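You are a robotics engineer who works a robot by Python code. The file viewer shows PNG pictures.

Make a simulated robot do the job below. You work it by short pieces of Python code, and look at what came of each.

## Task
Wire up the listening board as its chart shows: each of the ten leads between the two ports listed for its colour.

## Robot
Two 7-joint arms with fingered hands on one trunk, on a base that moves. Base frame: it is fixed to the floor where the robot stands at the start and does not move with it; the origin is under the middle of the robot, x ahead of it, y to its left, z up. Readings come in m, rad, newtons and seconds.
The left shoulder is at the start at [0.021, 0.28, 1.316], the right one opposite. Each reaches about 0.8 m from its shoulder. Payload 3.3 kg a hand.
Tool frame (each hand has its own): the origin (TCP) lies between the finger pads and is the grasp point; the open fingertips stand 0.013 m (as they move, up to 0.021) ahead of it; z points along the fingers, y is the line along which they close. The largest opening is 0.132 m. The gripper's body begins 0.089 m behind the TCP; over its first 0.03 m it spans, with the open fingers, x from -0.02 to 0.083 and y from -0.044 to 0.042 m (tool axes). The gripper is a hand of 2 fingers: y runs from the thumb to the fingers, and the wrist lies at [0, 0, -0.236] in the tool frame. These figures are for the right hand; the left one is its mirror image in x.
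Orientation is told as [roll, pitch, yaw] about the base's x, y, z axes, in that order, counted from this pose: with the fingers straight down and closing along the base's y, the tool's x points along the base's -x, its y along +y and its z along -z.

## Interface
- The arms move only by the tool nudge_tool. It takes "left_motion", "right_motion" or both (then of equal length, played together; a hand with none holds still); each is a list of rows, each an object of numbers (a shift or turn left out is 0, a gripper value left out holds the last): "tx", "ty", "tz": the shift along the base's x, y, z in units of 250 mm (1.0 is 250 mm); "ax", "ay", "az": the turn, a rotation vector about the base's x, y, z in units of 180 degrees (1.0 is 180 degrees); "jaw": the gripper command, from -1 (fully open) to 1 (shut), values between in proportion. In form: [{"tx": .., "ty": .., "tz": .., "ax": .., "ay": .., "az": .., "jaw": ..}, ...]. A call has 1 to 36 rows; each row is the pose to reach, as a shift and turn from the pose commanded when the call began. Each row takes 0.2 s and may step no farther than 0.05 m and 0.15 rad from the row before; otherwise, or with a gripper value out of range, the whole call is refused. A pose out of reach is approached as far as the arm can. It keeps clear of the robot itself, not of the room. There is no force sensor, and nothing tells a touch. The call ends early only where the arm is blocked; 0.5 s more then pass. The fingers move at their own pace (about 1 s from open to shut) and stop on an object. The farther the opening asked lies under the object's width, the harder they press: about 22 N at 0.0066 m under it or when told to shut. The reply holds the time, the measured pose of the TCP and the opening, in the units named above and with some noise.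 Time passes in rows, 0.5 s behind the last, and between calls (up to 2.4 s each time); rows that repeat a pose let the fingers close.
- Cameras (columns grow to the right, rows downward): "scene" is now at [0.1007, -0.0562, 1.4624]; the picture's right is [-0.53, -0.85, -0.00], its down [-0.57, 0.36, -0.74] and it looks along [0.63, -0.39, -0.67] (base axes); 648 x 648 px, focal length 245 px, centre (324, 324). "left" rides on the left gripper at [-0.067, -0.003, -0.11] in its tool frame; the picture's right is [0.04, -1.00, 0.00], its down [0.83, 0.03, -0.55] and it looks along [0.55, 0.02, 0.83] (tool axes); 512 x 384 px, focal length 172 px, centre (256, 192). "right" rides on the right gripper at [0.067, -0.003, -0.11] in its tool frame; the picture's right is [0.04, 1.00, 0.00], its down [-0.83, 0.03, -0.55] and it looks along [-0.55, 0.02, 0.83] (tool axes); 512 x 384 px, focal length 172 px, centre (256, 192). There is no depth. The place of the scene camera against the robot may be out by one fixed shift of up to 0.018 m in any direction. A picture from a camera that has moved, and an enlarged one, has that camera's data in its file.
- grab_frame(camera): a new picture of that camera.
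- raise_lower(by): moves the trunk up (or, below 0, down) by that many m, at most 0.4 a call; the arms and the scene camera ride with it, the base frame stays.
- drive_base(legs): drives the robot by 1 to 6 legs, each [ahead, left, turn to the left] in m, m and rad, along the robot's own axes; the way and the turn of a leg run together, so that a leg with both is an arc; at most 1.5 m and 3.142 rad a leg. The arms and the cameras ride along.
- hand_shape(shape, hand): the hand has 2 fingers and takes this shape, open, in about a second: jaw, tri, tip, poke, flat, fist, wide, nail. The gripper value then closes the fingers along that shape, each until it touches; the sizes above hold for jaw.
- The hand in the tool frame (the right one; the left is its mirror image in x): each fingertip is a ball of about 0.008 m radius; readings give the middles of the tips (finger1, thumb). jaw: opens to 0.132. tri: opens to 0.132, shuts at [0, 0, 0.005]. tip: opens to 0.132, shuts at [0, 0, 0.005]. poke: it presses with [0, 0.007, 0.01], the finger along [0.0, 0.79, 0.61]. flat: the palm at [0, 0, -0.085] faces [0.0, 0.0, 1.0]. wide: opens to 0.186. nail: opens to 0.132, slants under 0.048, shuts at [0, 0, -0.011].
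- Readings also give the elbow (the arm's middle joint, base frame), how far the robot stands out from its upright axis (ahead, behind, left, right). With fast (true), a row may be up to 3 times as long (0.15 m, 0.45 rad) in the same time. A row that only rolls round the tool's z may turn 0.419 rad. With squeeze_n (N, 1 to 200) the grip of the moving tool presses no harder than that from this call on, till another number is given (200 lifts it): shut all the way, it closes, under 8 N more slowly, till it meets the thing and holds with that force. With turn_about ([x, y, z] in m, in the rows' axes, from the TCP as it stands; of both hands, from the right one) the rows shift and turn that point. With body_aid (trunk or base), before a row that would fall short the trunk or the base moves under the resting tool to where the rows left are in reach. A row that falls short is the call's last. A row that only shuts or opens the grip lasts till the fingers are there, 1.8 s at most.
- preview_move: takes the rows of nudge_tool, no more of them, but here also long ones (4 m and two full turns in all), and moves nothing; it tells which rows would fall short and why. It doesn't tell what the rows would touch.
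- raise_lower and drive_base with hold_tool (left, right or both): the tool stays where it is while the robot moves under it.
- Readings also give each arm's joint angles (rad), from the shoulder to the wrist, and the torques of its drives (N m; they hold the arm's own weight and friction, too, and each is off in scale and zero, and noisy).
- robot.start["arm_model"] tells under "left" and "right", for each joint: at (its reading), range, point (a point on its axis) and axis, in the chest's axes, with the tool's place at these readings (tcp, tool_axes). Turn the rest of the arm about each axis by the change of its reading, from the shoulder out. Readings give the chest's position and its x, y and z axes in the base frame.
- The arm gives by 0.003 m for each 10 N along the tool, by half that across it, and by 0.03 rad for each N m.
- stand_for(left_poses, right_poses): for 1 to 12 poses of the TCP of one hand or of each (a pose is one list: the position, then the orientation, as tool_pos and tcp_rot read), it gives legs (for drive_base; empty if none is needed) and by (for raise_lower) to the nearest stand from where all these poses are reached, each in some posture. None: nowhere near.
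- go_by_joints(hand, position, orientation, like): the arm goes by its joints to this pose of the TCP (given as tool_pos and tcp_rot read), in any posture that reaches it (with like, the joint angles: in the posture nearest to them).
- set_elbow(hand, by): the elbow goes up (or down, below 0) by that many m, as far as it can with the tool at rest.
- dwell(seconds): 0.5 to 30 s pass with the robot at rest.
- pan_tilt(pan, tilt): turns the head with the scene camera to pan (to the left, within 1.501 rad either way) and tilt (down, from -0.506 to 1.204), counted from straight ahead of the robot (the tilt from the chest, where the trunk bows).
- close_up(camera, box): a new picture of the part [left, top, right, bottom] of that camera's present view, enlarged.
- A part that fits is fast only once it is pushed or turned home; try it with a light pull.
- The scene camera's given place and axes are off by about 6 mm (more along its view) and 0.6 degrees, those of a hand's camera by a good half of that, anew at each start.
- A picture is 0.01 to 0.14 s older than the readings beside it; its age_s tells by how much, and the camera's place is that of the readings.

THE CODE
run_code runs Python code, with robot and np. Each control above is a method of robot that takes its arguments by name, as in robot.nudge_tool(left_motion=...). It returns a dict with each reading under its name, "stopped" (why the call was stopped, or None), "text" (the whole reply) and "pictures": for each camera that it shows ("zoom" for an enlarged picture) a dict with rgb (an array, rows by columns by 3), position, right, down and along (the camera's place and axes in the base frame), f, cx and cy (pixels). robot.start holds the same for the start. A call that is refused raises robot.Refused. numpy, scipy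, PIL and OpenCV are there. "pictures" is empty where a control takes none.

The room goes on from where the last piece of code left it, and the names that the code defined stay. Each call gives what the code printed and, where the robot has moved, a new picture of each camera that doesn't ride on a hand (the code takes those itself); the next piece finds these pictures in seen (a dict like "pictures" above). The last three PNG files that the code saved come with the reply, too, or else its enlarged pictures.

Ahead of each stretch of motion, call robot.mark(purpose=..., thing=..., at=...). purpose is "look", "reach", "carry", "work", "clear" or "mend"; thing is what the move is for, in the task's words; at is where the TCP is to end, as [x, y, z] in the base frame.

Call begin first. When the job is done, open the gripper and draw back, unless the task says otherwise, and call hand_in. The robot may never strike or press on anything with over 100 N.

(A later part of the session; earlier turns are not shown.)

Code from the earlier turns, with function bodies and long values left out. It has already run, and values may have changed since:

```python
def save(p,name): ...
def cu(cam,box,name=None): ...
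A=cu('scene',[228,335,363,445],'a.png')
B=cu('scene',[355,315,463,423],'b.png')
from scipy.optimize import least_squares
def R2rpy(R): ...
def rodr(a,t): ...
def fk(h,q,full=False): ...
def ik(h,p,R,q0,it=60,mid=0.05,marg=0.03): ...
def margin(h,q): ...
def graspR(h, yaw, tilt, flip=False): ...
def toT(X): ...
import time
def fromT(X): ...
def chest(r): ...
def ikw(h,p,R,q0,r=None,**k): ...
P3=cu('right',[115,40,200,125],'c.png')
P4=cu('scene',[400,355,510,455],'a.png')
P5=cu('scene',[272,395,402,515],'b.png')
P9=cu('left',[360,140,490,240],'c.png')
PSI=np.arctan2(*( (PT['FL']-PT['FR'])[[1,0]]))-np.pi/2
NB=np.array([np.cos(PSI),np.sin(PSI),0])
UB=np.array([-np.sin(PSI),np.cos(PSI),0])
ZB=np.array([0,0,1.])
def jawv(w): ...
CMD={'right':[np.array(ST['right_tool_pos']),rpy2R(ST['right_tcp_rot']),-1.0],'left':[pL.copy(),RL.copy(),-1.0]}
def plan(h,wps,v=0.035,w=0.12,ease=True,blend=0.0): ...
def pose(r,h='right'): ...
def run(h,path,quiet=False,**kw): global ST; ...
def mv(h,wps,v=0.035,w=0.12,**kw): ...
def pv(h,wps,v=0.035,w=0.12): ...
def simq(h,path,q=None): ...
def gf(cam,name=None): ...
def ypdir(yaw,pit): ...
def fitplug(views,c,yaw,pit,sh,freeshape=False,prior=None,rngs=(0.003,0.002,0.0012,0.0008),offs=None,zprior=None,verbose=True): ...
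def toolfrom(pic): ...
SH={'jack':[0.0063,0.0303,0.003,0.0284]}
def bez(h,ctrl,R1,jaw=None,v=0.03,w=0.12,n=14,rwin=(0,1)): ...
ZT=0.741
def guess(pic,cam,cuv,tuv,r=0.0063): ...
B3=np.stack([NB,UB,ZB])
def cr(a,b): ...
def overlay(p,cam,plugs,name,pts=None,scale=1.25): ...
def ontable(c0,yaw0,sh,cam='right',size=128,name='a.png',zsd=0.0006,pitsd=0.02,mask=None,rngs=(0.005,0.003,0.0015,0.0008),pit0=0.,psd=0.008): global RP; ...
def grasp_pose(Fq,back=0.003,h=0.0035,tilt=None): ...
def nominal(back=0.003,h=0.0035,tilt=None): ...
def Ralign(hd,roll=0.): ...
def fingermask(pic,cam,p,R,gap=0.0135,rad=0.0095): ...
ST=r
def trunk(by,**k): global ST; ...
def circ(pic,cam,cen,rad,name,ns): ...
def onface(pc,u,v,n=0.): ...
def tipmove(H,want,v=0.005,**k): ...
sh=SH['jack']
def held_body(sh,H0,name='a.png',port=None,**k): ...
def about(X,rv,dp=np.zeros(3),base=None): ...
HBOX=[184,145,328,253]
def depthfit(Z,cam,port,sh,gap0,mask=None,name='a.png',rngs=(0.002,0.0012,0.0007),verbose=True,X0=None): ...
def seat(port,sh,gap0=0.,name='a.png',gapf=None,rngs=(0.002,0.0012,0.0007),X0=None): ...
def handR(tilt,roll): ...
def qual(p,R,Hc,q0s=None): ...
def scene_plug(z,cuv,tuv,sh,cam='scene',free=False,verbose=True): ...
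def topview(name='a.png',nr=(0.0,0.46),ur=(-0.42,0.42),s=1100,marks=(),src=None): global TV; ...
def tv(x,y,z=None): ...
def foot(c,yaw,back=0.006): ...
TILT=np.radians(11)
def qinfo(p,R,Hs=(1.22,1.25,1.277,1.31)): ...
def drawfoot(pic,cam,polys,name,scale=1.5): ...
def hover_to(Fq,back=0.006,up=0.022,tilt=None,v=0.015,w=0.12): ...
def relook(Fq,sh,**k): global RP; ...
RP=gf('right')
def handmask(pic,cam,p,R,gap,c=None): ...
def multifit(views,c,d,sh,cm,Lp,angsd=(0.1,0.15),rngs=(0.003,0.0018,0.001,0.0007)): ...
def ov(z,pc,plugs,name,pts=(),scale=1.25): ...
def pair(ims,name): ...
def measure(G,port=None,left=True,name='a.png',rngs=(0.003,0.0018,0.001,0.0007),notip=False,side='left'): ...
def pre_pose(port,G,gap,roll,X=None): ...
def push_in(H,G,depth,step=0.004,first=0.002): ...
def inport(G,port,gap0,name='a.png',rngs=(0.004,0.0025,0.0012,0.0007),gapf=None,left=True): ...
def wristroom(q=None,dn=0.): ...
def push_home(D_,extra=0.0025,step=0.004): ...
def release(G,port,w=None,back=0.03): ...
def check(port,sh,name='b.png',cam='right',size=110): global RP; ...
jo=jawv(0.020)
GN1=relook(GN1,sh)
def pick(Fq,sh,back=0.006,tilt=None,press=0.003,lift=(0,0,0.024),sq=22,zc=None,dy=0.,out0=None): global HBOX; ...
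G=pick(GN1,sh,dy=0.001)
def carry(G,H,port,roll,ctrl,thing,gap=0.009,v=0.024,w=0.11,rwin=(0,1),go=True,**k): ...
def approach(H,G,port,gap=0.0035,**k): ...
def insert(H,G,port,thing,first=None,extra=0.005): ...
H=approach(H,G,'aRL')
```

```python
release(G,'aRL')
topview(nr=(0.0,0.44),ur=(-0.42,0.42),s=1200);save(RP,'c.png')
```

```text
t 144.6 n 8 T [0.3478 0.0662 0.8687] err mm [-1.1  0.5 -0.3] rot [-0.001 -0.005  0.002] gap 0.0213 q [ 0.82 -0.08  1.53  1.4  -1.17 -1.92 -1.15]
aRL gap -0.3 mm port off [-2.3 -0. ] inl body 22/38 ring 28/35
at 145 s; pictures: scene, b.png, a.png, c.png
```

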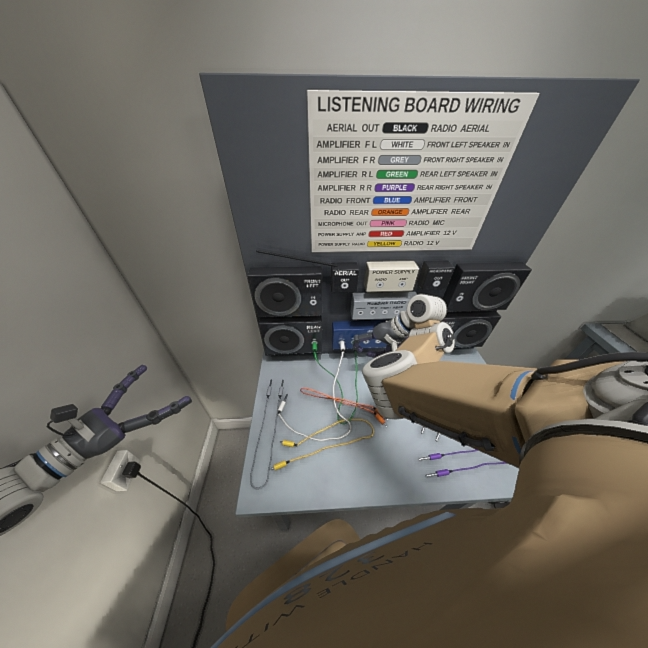

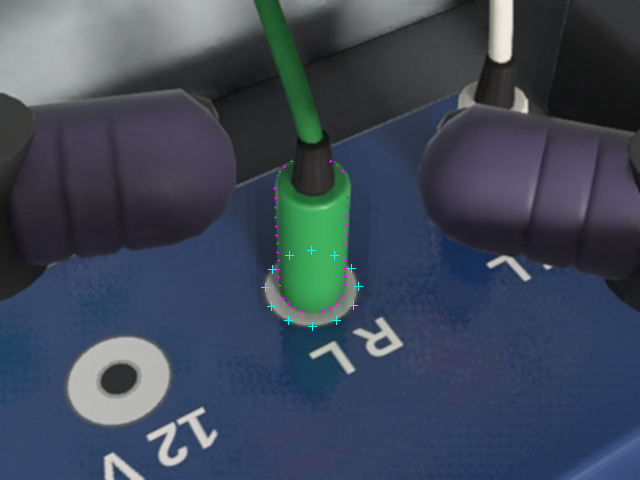

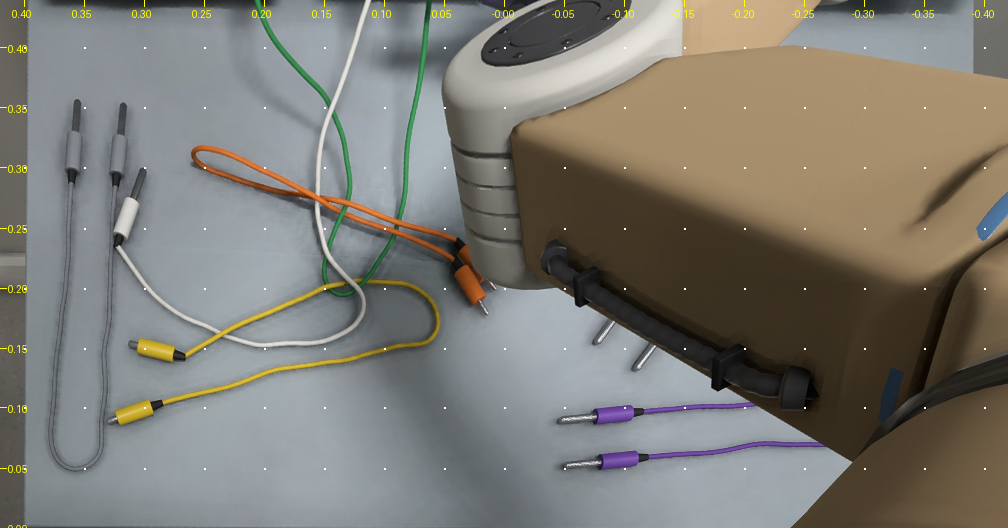

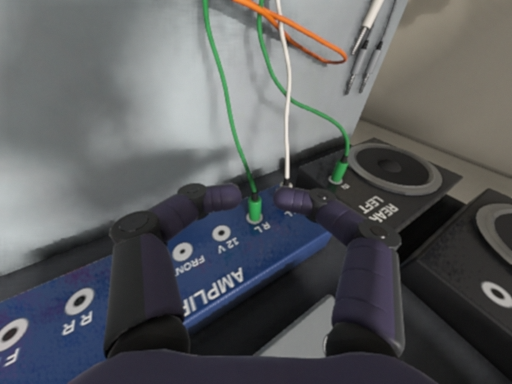

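```python
def shapefit(name,views,cuv,tuv,sh0):
    c0,y0=guess(views[0][0],views[0][1],cuv,tuv,sh0[0])
    Fq=fitplug(views,c0,y0,0,sh0,freeshape=True,offs=[0.0007]*len(views),prior=[0.01,0.3,0.02],zprior=(ZT+sh0[0],0.0007));return Fq
zr=cu('left',[360,145,430,198])
FR0=shapefit('red0',[(P4,'scene'),(P3,'right'),(B,'scene')],(82,220),(37,218),[0.0068,0.03,0.003,0.009])
FR1=shapefit('red1',[(P4,'scene'),(P3,'right'),(B,'scene')],(83,270),(37,265),[0.0068,0.03,0.003,0.009])
FB0=shapefit('blue0',[(P4,'scene'),(B,'scene'),(P9,'left')],(372,504),(417,559),[0.007,0.03,0.0018,0.014])
FB1=shapefit('blue1',[(P4,'scene'),(B,'scene'),(P9,'left')],(432,485),(470,542),[0.007,0.03,0.0018,0.014])
FP0=shapefit('pink0',[(P4,'scene'),(B,'scene'),(P9,'left')],(541,448),(601,487),[0.007,0.03,0.0018,0.014])
FP1=shapefit('pink1',[(P4,'scene'),(B,'scene'),(P9,'left')],(568,396),(625,435),[0.007,0.03,0.0018,0.014])
FK0=shapefit('black0',[(P4,'scene'),(P3,'right'),(P9,'left')],(129,451),(103,527),SH['jack'])
FK1=shapefit('black1',[(P4,'scene'),(P3,'right'),(P9,'left')],(208,490),(185,569),SH['jack'])
FY=shapefit('yellow1',[(P5,'scene'),(A,'scene')],(57,438),(13,434),[0.007,0.03,0.003,0.009])
FO=shapefit('orange1',[(P5,'scene'),(A,'scene')],(579,256),(624,251),[0.007,0.03,0.0018,0.014])
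overlay(P4,'scene',[(f['c'],f['d'],f['sh']) for f in (FR0,FR1,FB0,FB1,FP0,FP1,FK0,FK1)],'a.png',scale=1.6);
```

```text
fit c [ 0.5674 -0.5705  0.7478] T [ 0.3235 -0.1227  0.7478] yaw 0.983 pit -0.015 sd [0.5 0.6 0.7] [0.012 0.016] shape [ 6.  29.7  1.   7.8] offs [ 0.1  0.3  0.2  0.3  0.3 -0.2] inl 145 / 150
fit c [ 0.5418 -0.5493  0.7479] T [ 0.2918 -0.1128  0.7479] yaw 0.944 pit -0.029 sd [0.5 0.6 0.7] [0.011 0.015] shape [ 6.  29.7  1.   6.7] offs [-0.1  0.3  0.2  0.4  0.4 -0.1] inl 149 / 151
fit c [ 0.3778 -0.5899  0.7478] T [ 0.1558 -0.2132  0.7478] yaw 3.067 pit -0.042 sd [0.3 0.7 0.5] [0.008 0.009] shape [ 6.2 30.1  0.  12.3] offs [-0.2  0.4  0.  -0.2  0.  -0.4] inl 147 / 151
fit c [ 0.3721 -0.6251  0.7471] T [ 0.164  -0.2479  0.7471] yaw 2.902 pit 0.014 sd [0.3 0.7 0.5] [0.008 0.009] shape [ 6.2 30.4  0.  12.5] offs [-0.4 -0.  -0.1 -0.5  0.7 -0.5] inl 150 / 151
fit c [ 0.3613 -0.6907  0.7468] T [ 0.1792 -0.3126  0.7468] yaw -2.814 pit 0.035 sd [0.3 0.7 0.5] [0.01 0.01] shape [ 7.4 29.3 -0.  13.3] offs [-0.6 -0.2 -0.  -0.5  0.9 -0.5] inl 146 / 150
fit c [ 0.374 -0.728  0.747] T [ 0.2052 -0.3422  0.747 ] yaw -2.862 pit 0.008 sd [0.4 0.8 0.5] [0.01 0.01] shape [ 7.4 29.5 -0.  13. ] offs [-0.5 -0.3  0.1 -0.6  0.8 -0.3] inl 140 / 149
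fit c [ 0.4505 -0.501   0.7468] T [ 0.1889 -0.1032  0.7468] yaw 2.130 pit -0.019 sd [0.3 0.6 0.5] [0.003 0.009] shape [ 6.2 30.3  1.3 26.8] offs [ 0.1  0.1  0.   0.5  0.4 -0.4] inl 140 / 146
fit c [ 0.4177 -0.5229  0.7468] T [ 0.167  -0.136   0.7468] yaw 2.096 pit -0.011 sd [0.3 0.6 0.5] [0.003 0.01 ] shape [ 6.2 30.7  2.3 27.1] offs [ 0.2  0.3  0.2  0.4  0.3 -0.6] inl 140 / 149
fit c [ 0.5024 -0.084   0.748 ] T [0.0772 0.3019 0.748 ] yaw 1.031 pit 0.008 sd [0.6 0.5 0.7] [0.008 0.018] shape [ 6.1 29.5  2.8  9.1] offs [-0.3  0.1  0.3 -0.1] inl 102 / 104
fit c [ 0.4596 -0.3832  0.748 ] T [0.1522 0.0091 0.748 ] yaw -1.906 pit -0.019 sd [0.5 0.6 0.7] [0.009 0.018] shape [ 6.  28.3  0.6 12.3] offs [-0.3  0.2  0.2 -0.3] inl 98 / 104
at 145 s; pictures: a.png
```

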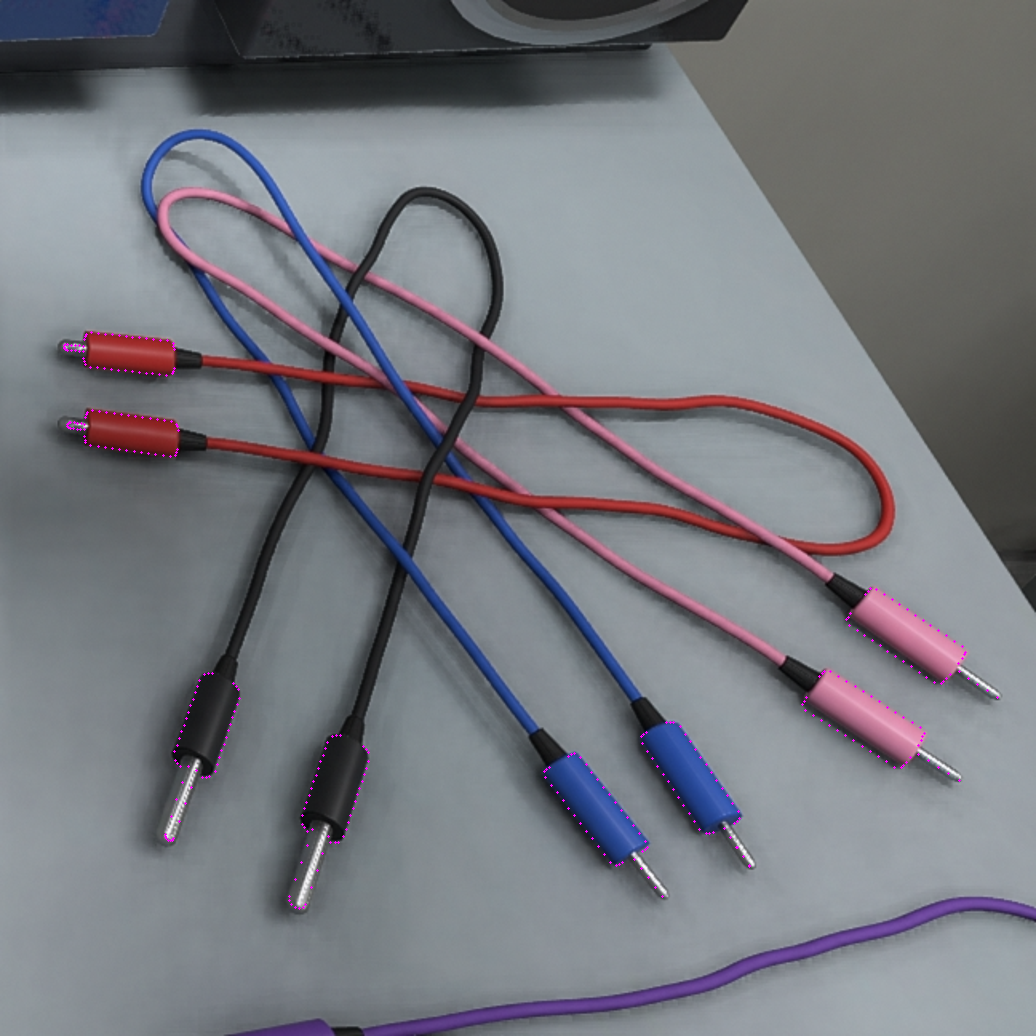

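```python
SH['barrel']=[0.0062,0.030,0.0027,0.009];SH['rca']=[0.0062,0.030,0.0016,0.013]
for f,k in ((FR0,'barrel'),(FR1,'barrel'),(FB0,'rca'),(FB1,'rca'),(FP0,'rca'),(FP1,'rca'),(FK0,'jack'),(FK1,'jack')):f['sh']=SH[k];f['c'][2]=ZT+0.0063
TIPW=np.array([0,0.058,0.005]);jw=jawv(0.10)
def poke_pose(gp,yaw,sg,roll=0.14,tip=None):
    """sg=+1: the finger is the poker, -1: the thumb; the other tip is raised by rolling"""
    tip=TIPW if tip is None else tip
    R=rodr(ypdir(yaw,0),-sg*roll)@graspR('right',yaw,TILT);return gp-R@(tip*[1,sg,1]),R
gp=(FR0['c']+FR1['c'])/2;gp=gp+FR1['d']*((FR1['c']-gp)@FR1['d']-0.003);gp[2]=ZT+0.012
pp,Rp=poke_pose(gp,FR1['yaw'],-1);print(toT(pp),toT(pp+Rp@TIPW),toT(pp+Rp@(TIPW*[1,-1,1])))
hov=pp+ZB*0.03
def jcheck(p,R,q0,n=9,show=True):
    qa=np.array(ST['right_joint angles']);qb,e=ikw('right',p,R,q0);c,Rc=chest(ST);print('goal',np.round(qb,2),round(e,4))
    for s in np.linspace(0,1,n):
        pp_,RR,P,Ax=fk('right',qa+(qb-qa)*s,True);X=c+Rc@pp_;Rw=Rc@RR
        if show:print(toT(X),'tips',np.round(toT(X+Rw@TIPW),3),np.round(toT(X+Rw@(TIPW*[1,-1,1])),3),'elbow',np.round(toT(c+Rc@P[3]),2),'wrist',np.round(toT(c+Rc@P[5]),2))
    return qb
qb=jcheck(hov+ZB*0.03,Rp,[0.3,0.9,-0.7,1.3,-0.6,-0.4,-1.0])
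```

```text
[ 0.2518 -0.1074  0.766 ] [ 0.1955 -0.093   0.7692] [ 0.3072 -0.1196  0.753 ]
goal [ 0.75  1.34 -1.19  1.39 -1.08  0.15 -0.83] 0.0
[0.3464 0.0676 0.8724] tips [0.349 0.12  0.898] [0.345 0.021 0.838] elbow [0.1  0.08 1.08] wrist [ 0.3  -0.05  1.07]
[0.4509 0.0188 0.9631] tips [0.446 0.075 0.978] [ 0.461 -0.034  0.94 ] elbow [0.13 0.03 1.08] wrist [ 0.33 -0.06  1.15]
[0.5134 0.0134 1.0554] tips [0.5   0.07  1.057] [ 0.533 -0.041  1.047] elbow [ 0.15 -0.01  1.1 ] wrist [ 0.35 -0.05  1.21]
[0.5383 0.0439 1.1127] tips [0.517 0.097 1.101] [ 0.568 -0.006  1.119] elbow [ 0.16 -0.05  1.11] wrist [ 0.35 -0.03  1.24]
[0.5333 0.0849 1.1128] tips [0.503 0.129 1.09 ] [0.572 0.045 1.13 ] elbow [ 0.16 -0.09  1.13] wrist [ 0.35 -0.    1.24]
[0.5034 0.1041 1.0566] tips [0.463 0.136 1.028] [0.55  0.077 1.078] elbow [ 0.16 -0.12  1.15] wrist [0.35 0.   1.21]
[0.4483 0.0774 0.9671] tips [0.399 0.097 0.942] [0.502 0.062 0.984] elbow [ 0.15 -0.16  1.17] wrist [ 0.34 -0.02  1.15]
[0.3647 0.0009 0.8793] tips [0.31  0.014 0.866] [ 0.422 -0.009  0.883] elbow [ 0.13 -0.2   1.19] wrist [ 0.32 -0.07  1.1 ]
[ 0.2518 -0.1074  0.826 ] tips [ 0.195 -0.093  0.829] [ 0.307 -0.12   0.813] elbow [ 0.11 -0.23  1.22] wrist [ 0.27 -0.16  1.06]
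at 145 s; pictures: none, as the robot has not moved
```

```python
p0=CMD['right'][0]
wps=bez('right',[p0-NB*0.05-UB*0.04,hov+ZB*0.06,hov],Rp,jaw=jw)
print(pv('right',wps+[(pp,Rp)]))
for q,e in simq('right',plan('right',wps+[(pp,Rp)]))[::3]:print(np.round(q,2),round(e,4))
```

```text
right hand would fall short: row 5, 6, 7, 8, 9, 10, 11 (row 5: joint 6 at its end (1 is at the shoulder); short by 0.017 m and 0.087 rad; another posture of the arm reaches the last pose; with body_aid the robot looks for a place from which the rows are in reach)
right fingertips at the last pose, as now bent (base frame): [[0.493, -0.521, 0.779], [0.522, -0.542, 0.774]]
[ 0.79 -0.08  1.48  1.42 -1.02 -1.92 -1.31] 0.0
[ 0.55 -0.03  1.05  1.56  0.   -1.98 -2.33] 0.0075
[ 0.43  0.05  1.    1.53  0.11 -1.98 -2.79] 0.0326
[ 0.41  0.13  1.12  1.46 -0.19 -1.98 -2.97] 0.0193
[ 0.41  0.16  1.26  1.32 -0.76 -1.9  -2.85] 0.0
at 145 s; pictures: scene
```

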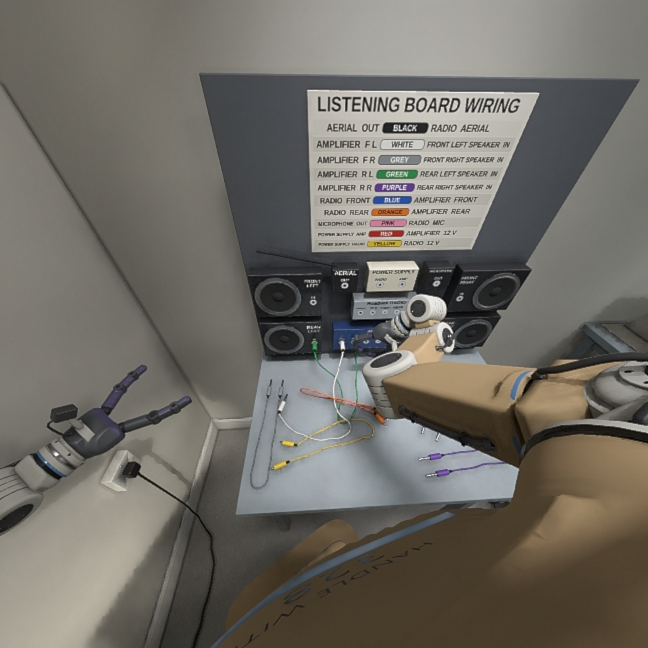

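```python
def selfmotion(p,R,q0,n=60,step=0.08):
    c,Rc=chest(ST);pl=Rc.T@(p-c);Rl=Rc.T@R;q0,e=ik('right',pl,Rl,q0,it=25,mid=0,marg=0.0);out=[]
    if e>1e-3:return None
    for sg in(-1,1):
        q=q0.copy();prev=None;L=[]
        for k in range(n):
            pp_,RR,P,Ax=fk('right',q,True);J=np.vstack([np.cross(Ax,pp_-P).T,Ax.T]);v=np.linalg.svd(J)[2][-1]
            if prev is None:v=v*np.sign(v[2])*sg
            elif v@prev<0:v=-v
            prev=v;q2,e=ik('right',pl,Rl,q+v*step,it=3,mid=0,marg=0.0)
            if e>1e-3 or np.linalg.norm(q2-q)<step*0.4:break
            q=q2;L.append(q)
        out=L[::-1]+[q0] if sg<0 else out+L
    return [(q,toT(c+Rc@fk('right',q,True)[2][3])) for q in out]
for pT,yw,rl in(((0.32,0.0,0.81),0.0,0.1),((0.30,-0.05,0.80),0.3,0.0),((0.348,0.066,0.87),0,0.55)):
    R=rodr(NB,rl)@graspR('right',PSI+yw,TILT);S=selfmotion(fromT(pT),R,[0.3,0.2,0.7,1.3,-1,-1.5,-0.8]);print(pT)
    for q,el in S[::6]+S[-1:]:print('  ',np.round(q,2),np.round(el,3))
```

```text
(0.32, 0.0, 0.81)
   [ 0.41  0.14  0.26  1.36  1.47 -1.65 -2.8 ] [0.058 0.004 1.023]
   [ 0.34  0.12  0.29  1.46  1.16 -1.66 -2.51] [ 0.04  -0.002  1.013]
   [ 0.29  0.09  0.36  1.54  0.8  -1.65 -2.22] [ 0.024 -0.002  1.006]
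   [ 0.26  0.06  0.47  1.59  0.42 -1.65 -1.95] [ 0.013 -0.     1.002]
   [ 0.26  0.03  0.58  1.6   0.04 -1.64 -1.68] [0.009 0.003 1.   ]
   [ 0.28  0.02  0.69  1.59 -0.34 -1.64 -1.41] [0.012 0.006 1.002]
   [ 0.32  0.02  0.79  1.55 -0.71 -1.65 -1.14] [0.021 0.006 1.005]
   [ 0.37  0.06  0.87  1.48 -1.08 -1.65 -0.85] [0.036 0.003 1.011]
   [ 0.42  0.11  0.9   1.38 -1.42 -1.65 -0.54] [ 0.054 -0.007  1.02 ]
   [ 0.42  0.12  0.9   1.37 -1.47 -1.65 -0.49] [ 0.057 -0.009  1.021]
(0.3, -0.05, 0.8)
   [ 0.28  0.17  0.35  1.48  1.27 -1.67 -3.  ] [ 0.031 -0.023  1.008]
   [ 0.23  0.13  0.42  1.56  0.93 -1.66 -2.73] [ 0.014 -0.022  1.001]
   [ 0.2   0.08  0.52  1.62  0.56 -1.65 -2.45] [ 0.001 -0.017  0.997]
   [ 0.19  0.05  0.63  1.64  0.18 -1.64 -2.19] [-0.005 -0.012  0.995]
   [ 0.21  0.03  0.75  1.64 -0.2  -1.64 -1.92] [-0.004 -0.008  0.996]
   [ 0.25  0.03  0.86  1.61 -0.58 -1.65 -1.66] [ 0.004 -0.005  0.998]
   [ 0.29  0.05  0.96  1.56 -0.95 -1.66 -1.38] [ 0.017 -0.007  1.003]
   [ 0.35  0.09  1.02  1.47 -1.31 -1.67 -1.09] [ 0.035 -0.014  1.01 ]
   [ 0.37  0.12  1.04  1.42 -1.47 -1.68 -0.95] [ 0.043 -0.018  1.014]
(0.348, 0.066, 0.87)
   [ 0.57  0.15  0.47  1.28  1.46 -1.98 -2.9 ] [0.095 0.013 1.048]
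   [ 0.56  0.06  0.61  1.4   1.12 -1.9  -2.67] [0.081 0.032 1.041]
   [ 0.56 -0.02  0.75  1.48  0.75 -1.85 -2.42] [0.07  0.049 1.038]
   [ 0.58 -0.08  0.9   1.53  0.37 -1.83 -2.18] [0.065 0.064 1.04 ]
   [ 0.62 -0.12  1.06  1.54 -0.01 -1.82 -1.94] [0.066 0.075 1.045]
   [ 0.68 -0.14  1.22  1.53 -0.39 -1.83 -1.7 ] [0.073 0.081 1.052]
   [ 0.74 -0.12  1.37  1.48 -0.76 -1.85 -1.46] [0.086 0.081 1.062]
   [ 0.81 -0.08  1.52  1.39 -1.13 -1.9  -1.21] [0.102 0.075 1.073]
   [ 0.88 -0.02  1.66  1.28 -1.47 -1.98 -0.98] [0.119 0.065 1.086]
   [ 0.88 -0.02  1.66  1.28 -1.47 -1.98 -0.98] [0.119 0.065 1.086]
at 145 s; pictures: none, as the robot has not moved
```

```python
def handpts(q,c,Rc,wide=0.07):
    pp_,RR,P,Ax=fk('right',q,True);X=c+Rc@pp_;Rw=Rc@RR
    L=np.array([[0,wide,0.0],[0,-wide,0.0],[0,0,0.0],[0.08,0,-0.11],[-0.035,0,-0.11]])
    return np.array([toT(X+Rw@l) for l in L]),np.array([toT(c+Rc@P[i]) for i in(3,4,5)])
def viasearch(qa,qb,nv=1,nmax=0.36,zmin=0.80,seed=0,it=60):
    c,Rc=chest(ST)
    def samples(Q):
        Q=[qa]+list(Q.reshape(nv,7))+[qb];return [a+(b-a)*s for a,b in zip(Q[:-1],Q[1:]) for s in np.linspace(0,1,7)[1:]]
    def res(x):
        S=[handpts(q,c,Rc) for q in samples(x)];Hh=np.array([s[0] for s in S]);Aa=np.array([s[1] for s in S]);Q=np.vstack([qa,x.reshape(nv,7),qb])
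        return np.concatenate([np.diff(Hh[:,2],axis=0).ravel()*2,10*np.maximum(Hh[:-1,:,0]-nmax,0).ravel(),10*np.maximum(zmin-Hh[:-1,:,2],0).ravel(),10*np.maximum(Aa[:,:,0]+0.05-0.39,0).ravel(),10*np.maximum(0.1-Hh[:,:,0],0).ravel(),0.06*np.diff(Q,axis=0).ravel(),3*np.concatenate([np.maximum(0.08-margin('right',q),0) for q in Q[1:-1]])])
    x0=np.concatenate([qa+(qb-qa)*(i+1)/(nv+1) for i in range(nv)])+np.random.default_rng(seed).normal(0,0.2*(seed>0),7*nv)
    s=least_squares(res,x0,max_nfev=it);S=[handpts(q,c,Rc) for q in samples(s.x)];Hh=np.array([t[0] for t in S])
    print('cost %.3f'%s.cost,'max n %.3f min z %.3f min n %.3f'%(Hh[:,:,0].max(),Hh[:,:,2].min(),Hh[:,:,0].min()),np.round(s.x,2));return s.x.reshape(nv,7),Hh
qa=np.array(ST['right_joint angles']);hov2=hov+ZB*0.02
qb,e=ikw('right',hov2,Rp,[0.2,0.9,-0.4,1.4,-1.1,-0.4,-1.0],mid=0.0);print(qb,e)
t=time.time();V,Hh=viasearch(qa,qb,1);print(np.round(Hh[:,2],3));V2,Hh2=viasearch(qa,qb,2,it=30);print(np.round(Hh2[:,2],3),time.time()-t)
```

```text
[ 0.2626  1.1401 -0.3339  1.2446 -1.4064 -0.1378 -1.0537] 1.9152945883515046e-16
cost 0.033 max n 0.362 min z 0.798 min n 0.184 [ 0.08  0.3   0.51  1.7  -1.39 -1.42 -0.43]
[[ 0.353  0.014  0.864]
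 [ 0.357 -0.025  0.861]
 [ 0.356 -0.047  0.859]
 [ 0.348 -0.054  0.852]
 [ 0.329 -0.049  0.836]
 [ 0.295 -0.037  0.811]
 [ 0.312 -0.013  0.812]
 [ 0.313 -0.002  0.809]
 [ 0.304 -0.008  0.804]
 [ 0.289 -0.03   0.801]
 [ 0.27  -0.064  0.804]
 [ 0.252 -0.107  0.816]]
cost 0.016 max n 0.361 min z 0.800 min n 0.184 [ 0.31  0.15  0.67  1.53 -1.39 -1.68 -0.66  0.03  0.73  0.32  1.44 -1.39 -0.73 -0.64]
[[ 0.349  0.036  0.865]
 [ 0.349  0.012  0.859]
 [ 0.347 -0.005  0.854]
 [ 0.342 -0.014  0.846]
 [ 0.331 -0.018  0.835]
 [ 0.315 -0.017  0.821]
 [ 0.325 -0.026  0.817]
 [ 0.33  -0.033  0.814]
 [ 0.33  -0.041  0.811]
 [ 0.324 -0.049  0.807]
 [ 0.314 -0.057  0.803]
 [ 0.299 -0.066  0.8  ]
 [ 0.297 -0.058  0.802]
 [ 0.291 -0.057  0.803]
 [ 0.283 -0.061  0.805]
 [ 0.273 -0.072  0.807]
 [ 0.263 -0.088  0.811]
 [ 0.252 -0.107  0.816]] 3.2417290210723877
at 145 s; pictures: none, as the robot has not moved
```

```python
qb,e=ikw('right',hov2,Rp,[0.55,1.28,-0.85,1.35,-1.2,0.0,-0.9],mid=0.0);print(qb,e)
V,Hh=viasearch(qa,qb,1,zmin=0.805);print(np.round(Hh[:,2],3))
def goq(q,p=None,R=None):
    global ST
    c,Rc=chest(ST)
    if p is None:p,R=fk('right',q);p=c+Rc@p;R=Rc@R
    r=robot.go_by_joints(hand='right',position=[float(x) for x in p],orientation=[float(x) for x in R2rpy(R)],like=[float(x) for x in q]);ST=r
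    CMD['right'][0],CMD['right'][1]=np.array(p),R.copy()
    print('t',r['clock'],r['stopped'],'T',toT(pose(r)[0]),'err',np.round((pose(r)[0]-p)*1000,1),'q',np.round(r['right_joint angles'],2));return r
if Hh[:,:,0].max()<0.37 and Hh[:,:,2].min()>0.79:
    robot.mark(purpose='reach',thing='red lead, first plug',at=pp.tolist())
    r=goq(V[0])
    if np.abs(np.array(r['right_joint angles'])-V[0]).max()<0.15:
        r=goq(qb,hov2,Rp)
        h1=pp+ZB*0.022
        r=run('right',[(hov2*0.8+h1*0.2,Rp,jw),(hov2*0.6+h1*0.4,Rp,jw),(hov2*0.4+h1*0.6,Rp,jw),(hov2*0.2+h1*0.8,Rp,jw),(h1,Rp,jw),(h1,Rp,jw)]);print(r['right_fingertips'])
        FR1=ontable(FR1['c'],FR1['yaw'],SH['barrel'],size=170,name=None);FR0=ontable(FR0['c'],FR0['yaw'],SH['barrel'],size=170,name=None)
        p,R=toolfrom(RP);overlay(FR0['z'],'right',[(f['c'],f['d'],f['sh']) for f in(FR0,FR1)],'a.png',pts=[gp]+[p+R@np.array(x) for x in r['right_fingertips']]);save(RP,'b.png')
```

```text
[ 0.5066  1.2805 -0.8546  1.3301 -1.1764  0.0705 -0.9134] 2.5800067921108277e-16
cost 0.057 max n 0.364 min z 0.801 min n 0.178 [-0.03  0.41  0.45  1.82 -1.39 -1.34 -0.51]
[[ 0.355 -0.004  0.865]
 [ 0.36  -0.055  0.868]
 [ 0.36  -0.083  0.872]
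 [ 0.353 -0.089  0.87 ]
 [ 0.331 -0.079  0.854]
 [ 0.288 -0.061  0.824]
 [ 0.307 -0.003  0.825]
 [ 0.306  0.027  0.82 ]
 [ 0.295  0.027  0.811]
 [ 0.281  0.001  0.805]
 [ 0.267 -0.047  0.805]
 [ 0.252 -0.107  0.816]]
t 146.4 None T [ 0.2876 -0.0617  0.824 ] err [-0.7 -0.2 -0.4] q [-0.04  0.29  0.54  1.85 -1.25 -1.4  -0.77]
at 146 s; pictures: scene
```

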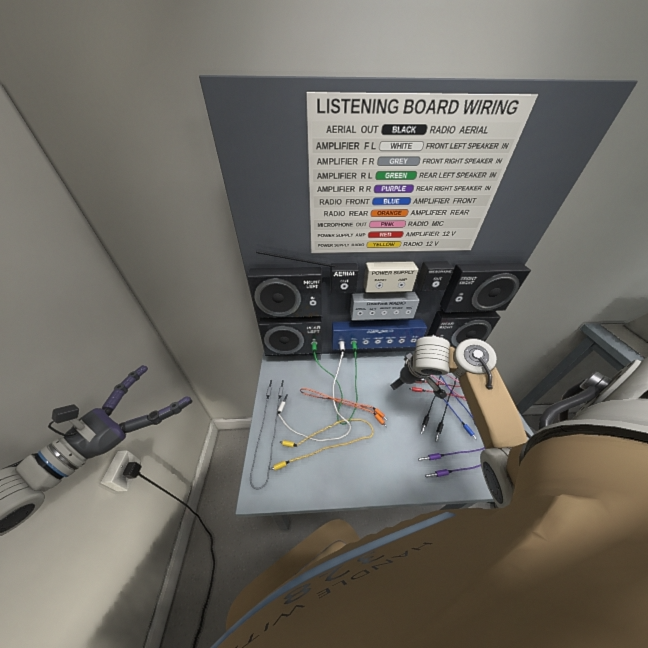

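```python
def legcheck(qb):
    c,Rc=chest(ST);qa=np.array(ST['right_joint angles']);Hh=np.array([handpts(qa+(qb-qa)*s,c,Rc)[0] for s in np.linspace(0,1,11)])
    print(np.round(Hh[:,2],3)[::2].tolist(),'max n %.3f min z %.3f max u %.3f'%(Hh[:,:,0].max(),Hh[:,:,2].min(),Hh[:,:,1].max()));return Hh
Hh=legcheck(qb)
qb2,e=ikw('right',hov2,Rp,[0.75,1.34,-1.19,1.39,-1.08,0.15,-0.83]);legcheck(qb2);
```

```text
[[0.285, -0.06, 0.826], [0.323, 0.021, 0.837], [0.321, 0.058, 0.831], [0.301, 0.042, 0.816], [0.278, -0.02, 0.807], [0.251, -0.108, 0.818]] max n 0.381 min z 0.804 max u 0.089
[[0.285, -0.06, 0.826], [0.332, 0.052, 0.849], [0.327, 0.103, 0.846], [0.306, 0.082, 0.826], [0.283, 0.002, 0.81], [0.252, -0.107, 0.816]] max n 0.390 min z 0.805 max u 0.131
at 146 s; pictures: none, as the robot has not moved
```

```python
def viasearch(qa,qb,nv=1,nmax=0.36,zmin=0.80,umax=1,seed=0,it=60):
    c,Rc=chest(ST)
    def samples(Q):
        Q=[qa]+list(Q.reshape(nv,7))+[qb];return [a+(b-a)*s for a,b in zip(Q[:-1],Q[1:]) for s in np.linspace(0,1,7)[1:]]
    def res(x):
        S=[handpts(q,c,Rc) for q in samples(x)];Hh=np.array([s[0] for s in S]);Aa=np.array([s[1] for s in S]);Q=np.vstack([qa,x.reshape(nv,7),qb])
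        return np.concatenate([np.diff(Hh[:,2],axis=0).ravel()*2,10*np.maximum(Hh[:-1,:,0]-nmax,0).ravel(),10*np.maximum(Hh[:-1,:,1]-umax,0).ravel(),10*np.maximum(zmin-Hh[:-1,:,2],0).ravel(),10*np.maximum(Aa[:,:,0]+0.05-0.39,0).ravel(),10*np.maximum(0.1-Hh[:,:,0],0).ravel(),0.06*np.diff(Q,axis=0).ravel(),3*np.concatenate([np.maximum(0.24-margin('right',q),0) for q in Q[1:-1]])])
    x0=np.concatenate([qa+(qb-qa)*(i+1)/(nv+1) for i in range(nv)])+np.random.default_rng(seed).normal(0,0.2*(seed>0),7*nv)
    s=least_squares(res,x0,max_nfev=it);S=[handpts(q,c,Rc) for q in samples(s.x)];Hh=np.array([t[0] for t in S])
    print('cost %.3f'%s.cost,'max n %.3f min z %.3f max u %.3f'%(Hh[:,:,0].max(),Hh[:,:,2].min(),Hh[:,:,1].max()),np.round(s.x,2));return s.x.reshape(nv,7),Hh
qa=np.array(ST['right_joint angles'])
V,Hh=viasearch(qa,qb,1,zmin=0.805,umax=0.02);print(np.round(Hh[:,2],3))
if Hh[:,:,0].max()<0.37 and Hh[:,:,2].min()>0.79:
    r=goq(V[0]);Hh=legcheck(qb)
    if Hh[:,:,0].max()<0.375 and Hh[:,:,2].min()>0.785 and Hh[:,:,1].max()<0.04:
        r=goq(qb,hov2,Rp)
        h1=pp+ZB*0.022
        r=run('right',[(hov2*0.8+h1*0.2,Rp,jw),(hov2*0.6+h1*0.4,Rp,jw),(hov2*0.4+h1*0.6,Rp,jw),(hov2*0.2+h1*0.8,Rp,jw),(h1,Rp,jw),(h1,Rp,jw)]);print(r['right_fingertips'])
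        FR1=ontable(FR1['c'],FR1['yaw'],SH['barrel'],size=170,name=None);FR0=ontable(FR0['c'],FR0['yaw'],SH['barrel'],size=170,name=None)
        p,R=toolfrom(RP);overlay(FR0['z'],'right',[(f['c'],f['d'],f['sh']) for f in(FR0,FR1)],'a.png',pts=[gp]+[p+R@np.array(x) for x in r['right_fingertips']]);save(RP,'b.png')
```

```text
cost 0.010 max n 0.360 min z 0.805 max u 0.003 [-0.11  1.05  0.02  1.66 -1.18 -0.52 -0.8 ]
[[ 0.302 -0.053  0.83 ]
 [ 0.31  -0.048  0.83 ]
 [ 0.31  -0.048  0.828]
 [ 0.305 -0.053  0.824]
 [ 0.295 -0.066  0.821]
 [ 0.282 -0.085  0.819]
 [ 0.276 -0.072  0.813]
 [ 0.27  -0.067  0.81 ]
 [ 0.264 -0.069  0.808]
 [ 0.259 -0.078  0.809]
 [ 0.255 -0.091  0.812]
 [ 0.251 -0.108  0.818]]
t 149.0 None T [ 0.2819 -0.0843  0.8192] err [0.3 0.1 0.4] q [-0.12  1.06  0.02  1.69 -1.18 -0.52 -0.77]
[[0.28, -0.084, 0.822], [0.273, -0.071, 0.814], [0.265, -0.068, 0.81], [0.259, -0.075, 0.809], [0.255, -0.089, 0.811], [0.251, -0.109, 0.817]] max n 0.343 min z 0.805 max u -0.047
t 150.7 None T [ 0.2514 -0.1071  0.8159] err [-0.3  0.4 -0.1] q [ 0.48  1.28 -0.82  1.35 -1.18  0.06 -0.9 ]
t 152.2 n 6 T [ 0.2511 -0.1067  0.7876] err mm [-0.4  0.9 -0.4] rot [ 0.001  0.002 -0.   ] gap 0.0963 q [ 0.47  1.21 -0.85  1.24 -1.14  0.05 -0.97]
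[[-0.0007, 0.0567, 0.0047], [-0.0005, -0.0587, 0.0046]]
plug T [ 0.2908 -0.1131  0.7476] yaw-board 1.322 pit -0.051 inl 50 53 53
plug T [ 0.3222 -0.1233  0.7478] yaw-board 1.365 pit -0.038 inl 28 32 53
at 152 s; pictures: scene, a.png, b.png
```

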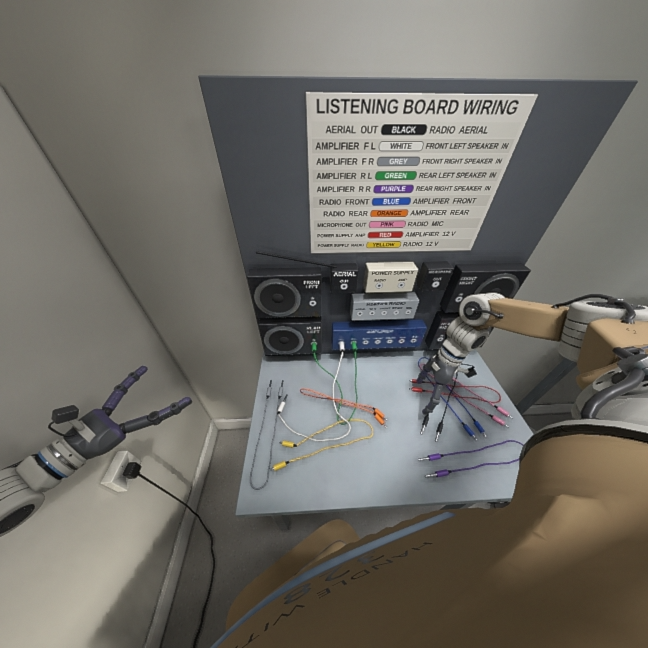

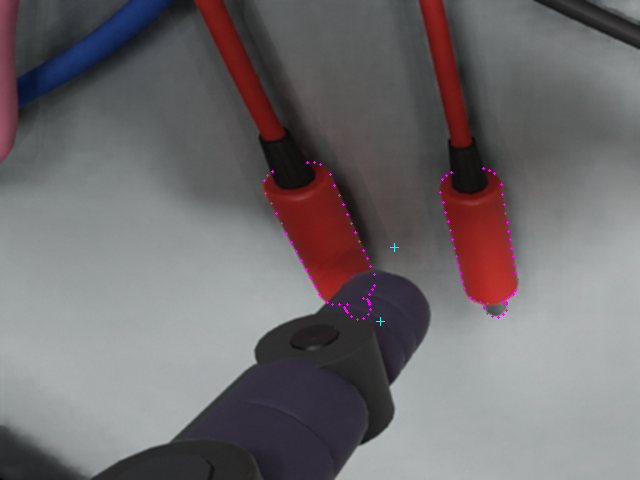

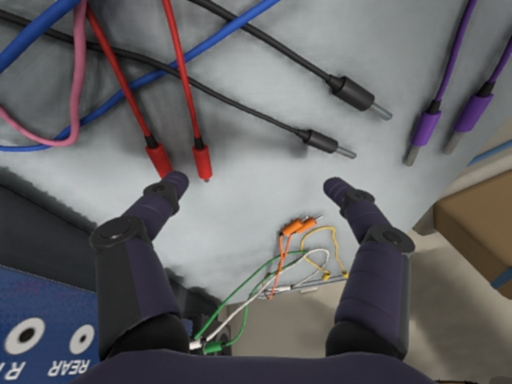

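```python
def sweep(gp,Rp,sg,vec,cN,yawN,thing,tip=None,back=0.006,up=0.036):
    """dip the poking tip at gp, move it by vec, rise and narrow the nails over the plug expected at cN"""
    tip=np.array([0,0.058*sg,0.0047]) if tip is None else tip
    err=toolfrom(RP)[0]-CMD['right'][0];pp=gp-Rp@tip-err;j=CMD['right'][2]
    robot.mark(purpose='work',thing=thing+': roll it clear',at=(pp+vec).tolist())
    path=plan('right',[(pp,Rp,j,0.012),(pp+vec,Rp,j,0.009),(pp+vec*0.92+ZB*0.02,Rp,j,0.014)])
    tcp,Rg=grasp_pose(dict(c=cN,yaw=yawN),back=back,h=0.0015);hov=tcp-Rg[:,2]*up-err
    sv=CMD['right'];CMD['right']=list(path[-1]);p2=plan('right',[(hov,Rg,jo)],v=0.007,w=0.04);CMD['right']=sv
    while len(p2)<8:p2.append(p2[-1])
    r=run('right',path+[(p,R,jo) for p,R,_ in p2]);robot.mark(purpose='reach',thing=thing,at=tcp.tolist());return r
yv=cr(ZB,ypdir(FR1['yaw'],0))
gp=FR1['c']-yv*0.0163-ypdir(FR1['yaw'],0)*0.002;gp[2]=ZT+0.012;print((FR0['c']-FR1['c'])@yv)
cN=FR1['c']+yv*0.022
r=sweep(gp,Rp,-1,yv*0.024,cN,FR1['yaw']+0.15,'red lead, first plug');print(r['right_fingertips'])
RP=gf('right','b.png');z=cu('right',[176,100,336,220],'a.png')
```

```text
-0.032971256057671615
t 155.6 n 15 T [ 0.2688 -0.12    0.7738] err mm [-0.5  0.1 -0.1] rot [ 0.     0.002 -0.   ] gap 0.0191 q [ 0.4   1.24 -0.86  1.28 -0.97 -0.   -1.11]
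[[0.0004, 0.012, -0.0145], [0.0005, -0.0187, -0.0124]]
at 156 s; pictures: scene, b.png, a.png
```

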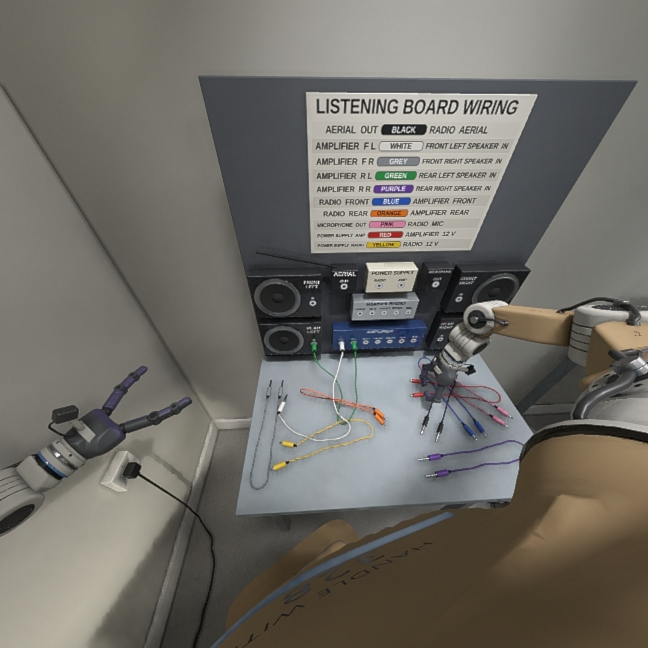

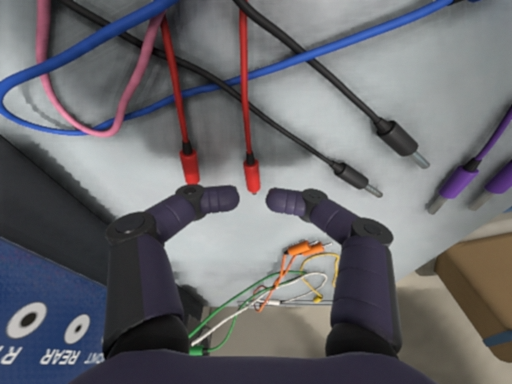

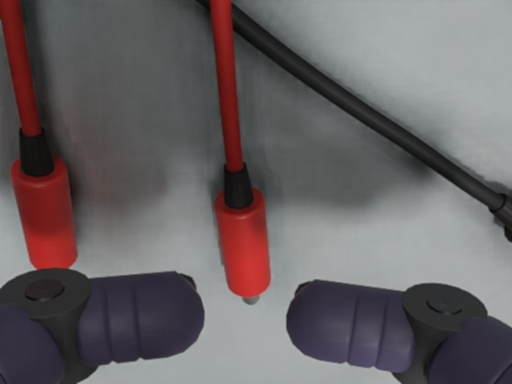

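```python
shb=SH['barrel']
c0,y0=guess(z,'right',(243,243),(251,303));p,R=toolfrom(RP)
FR1=ontable(c0,y0,shb,mask=lambda zz:fingermask(zz,'right',p,R,gap=0.018),zsd=0.0006,pitsd=0.03,pit0=-0.03)
print('twin at',(FR0['c']-FR1['c'])@cr(ZB,ypdir(FR1['yaw'],0)))
drawfoot(z,'right',[foot(FR1['c'],FR1['yaw'],0.005)],'d.png')
G=pick(FR1,shb,back=0.005,dy=0.001);H=measure(G,left=False,name='b.png')
```

```text
plug T [ 0.2731 -0.1104  0.7488] yaw-board 1.575 pit -0.062 inl 43 43 43
twin at -0.04908955235109907
t 158.2 n 9 T [ 0.2718 -0.1149  0.7352] err mm [-0.6  0.1 -0.4] rot [0.004 0.001 0.001] gap 0.0097 q [ 0.47  1.11 -0.94  1.06 -0.95  0.02 -1.32]
t 159.5 n 4 T [ 0.2722 -0.1137  0.7599] err mm [0.2 1.  0.3] rot [ 0.001 -0.     0.001] gap 0.009 q [ 0.46  1.17 -0.91  1.17 -0.99  0.01 -1.26]
out 1.1 along 5.2 y -0.1 tilt 12.6 yaw 0.1 inl ['20/26'] offs []
at 160 s; pictures: scene, d.png, c.png, b.png
```

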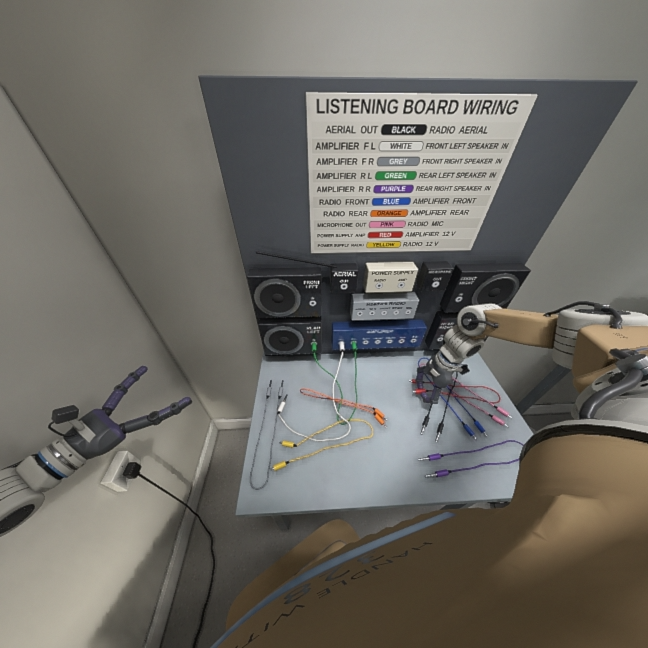

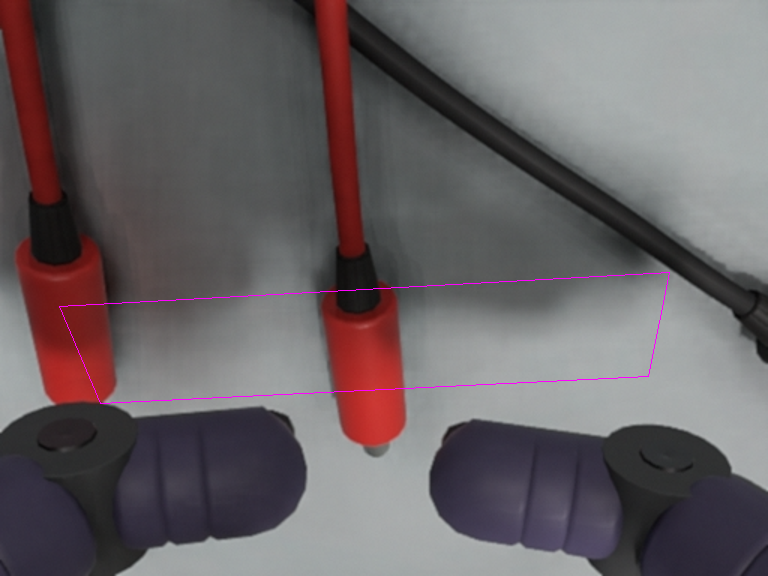

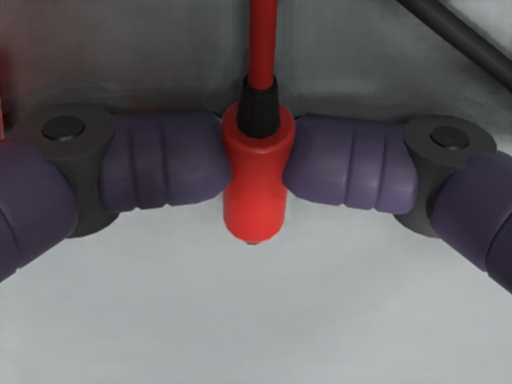

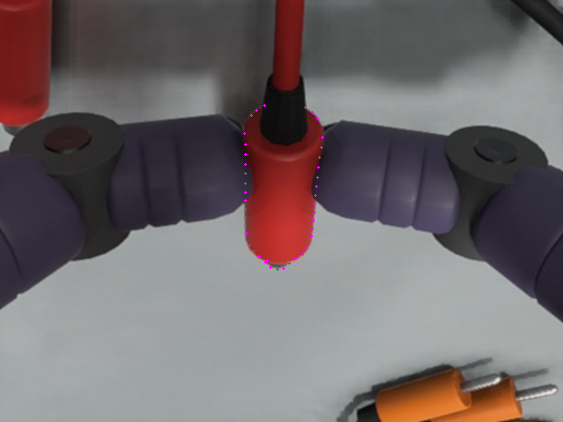

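```python
H=carry(G,H,'a12',0.55,[lambda p,q:p+ZB*0.06+UB*0.06,lambda p,q:q-NB*0.05-UB*0.015],'red lead to AMPLIFIER 12 V',v=0.02)
```

```text
every row is in reach
t 164.1 n 17 T [0.3831 0.0462 0.8341] err mm [ 0.   0.4 -0.1] rot [ 0.002 -0.001  0.001] gap 0.009 q [ 0.54  0.92 -0.47  1.08 -1.05 -0.08  0.24]
wrist room at home [21. 38.]
out 0.8 along 4.8 y -0.0 tilt 12.8 yaw 1.4 inl ['18/24', '27/32'] offs [ 0.1 -0.2]
   ring 36 [-0.7  0.2] ringL 48 [2.2 2.1] dir [0.021 0.009] tip [-9.6  0.8 -0.3]
at 164 s; pictures: scene, a.png
```

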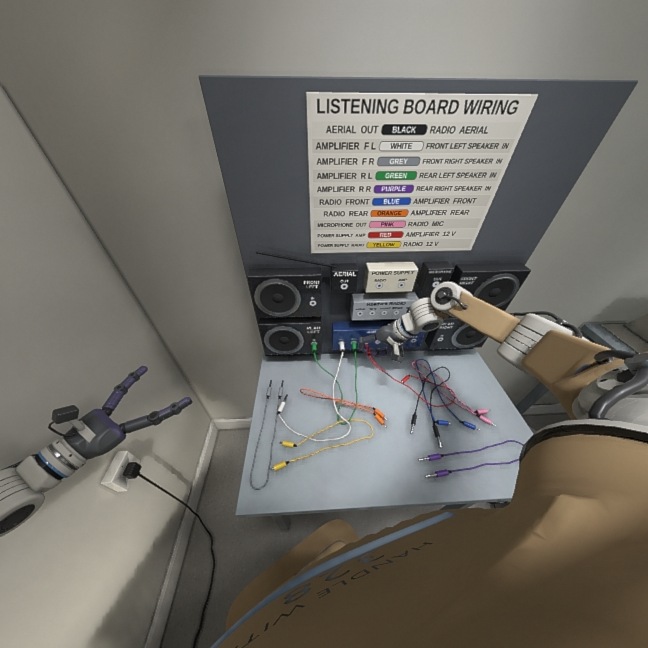

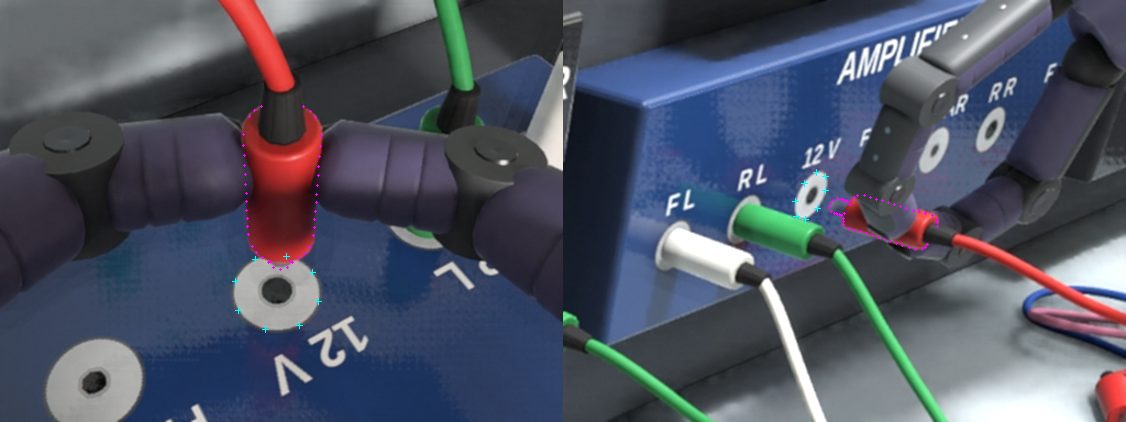

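```python
def plug_in(H,G,port,thing,lim=0.0013,**k):
    sh=G['sh']
    if np.hypot(*H['e'][1:])>lim or H['e'][0]<-0.013:
        H=approach(H,G,port,**k)
        if np.hypot(*H['e'][1:])>0.002:print('still off');return H,None
    al0=H['along'];d1=min(0.014,sh[3]*0.75)
    D_=insert(H,G,port,thing,first=d1)
    if D_['gap']<sh[3]-0.002 and D_['along']>al0-0.003:
        push_home(D_,extra=0.005);D_=inport(G,port,0.0,name='b.png',rngs=(0.003,0.002,0.001,0.0007))
    else:print('NOT ENTERED?')
    return H,D_
H,D_=plug_in(H,G,'a12','red plug into AMPLIFIER 12 V')
```

```text
t 165.9 n 5 T [0.3976 0.0455 0.8356] err mm [-1.8  0.8  0.8] rot [0.    0.006 0.001] gap 0.0091 q [ 0.64  0.88 -0.52  0.94 -1.08 -0.07  0.19]
torques [11.99, 8.99, 5.96, 2.68, 2.45, 0.06, 0.11]
a12 gap 4.3 mm port off [-0.1 -0.8] inl body 6/20 ring 34/34
   in hand: out 2.0 along 5.7 y 0.1 tilt 12.5
   side: a12 gap 6.0 mm port off [2.3 2. ] inl body 10/15 ring 20/23
t 166.9 n 3 T [0.4046 0.0455 0.8341] err mm [-3.9  1.7 -0.7] rot [0.001 0.007 0.005] gap 0.0087 q [ 0.7   0.86 -0.56  0.84 -1.08 -0.05  0.14]
torques [15.52, 10.77, 7.2, 2.01, 4.76, -0.29, 0.05]
a12 gap -0.4 mm port off [-1.1 -0.6] inl body 5/20 ring 33/33
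   in hand: out 0.2 along 3.8 y 0.1 tilt 12.5
   side: a12 gap -0.7 mm port off [3.  1.4] inl body 13/18 ring 9/11
at 167 s; pictures: scene, a.png, b.png
```

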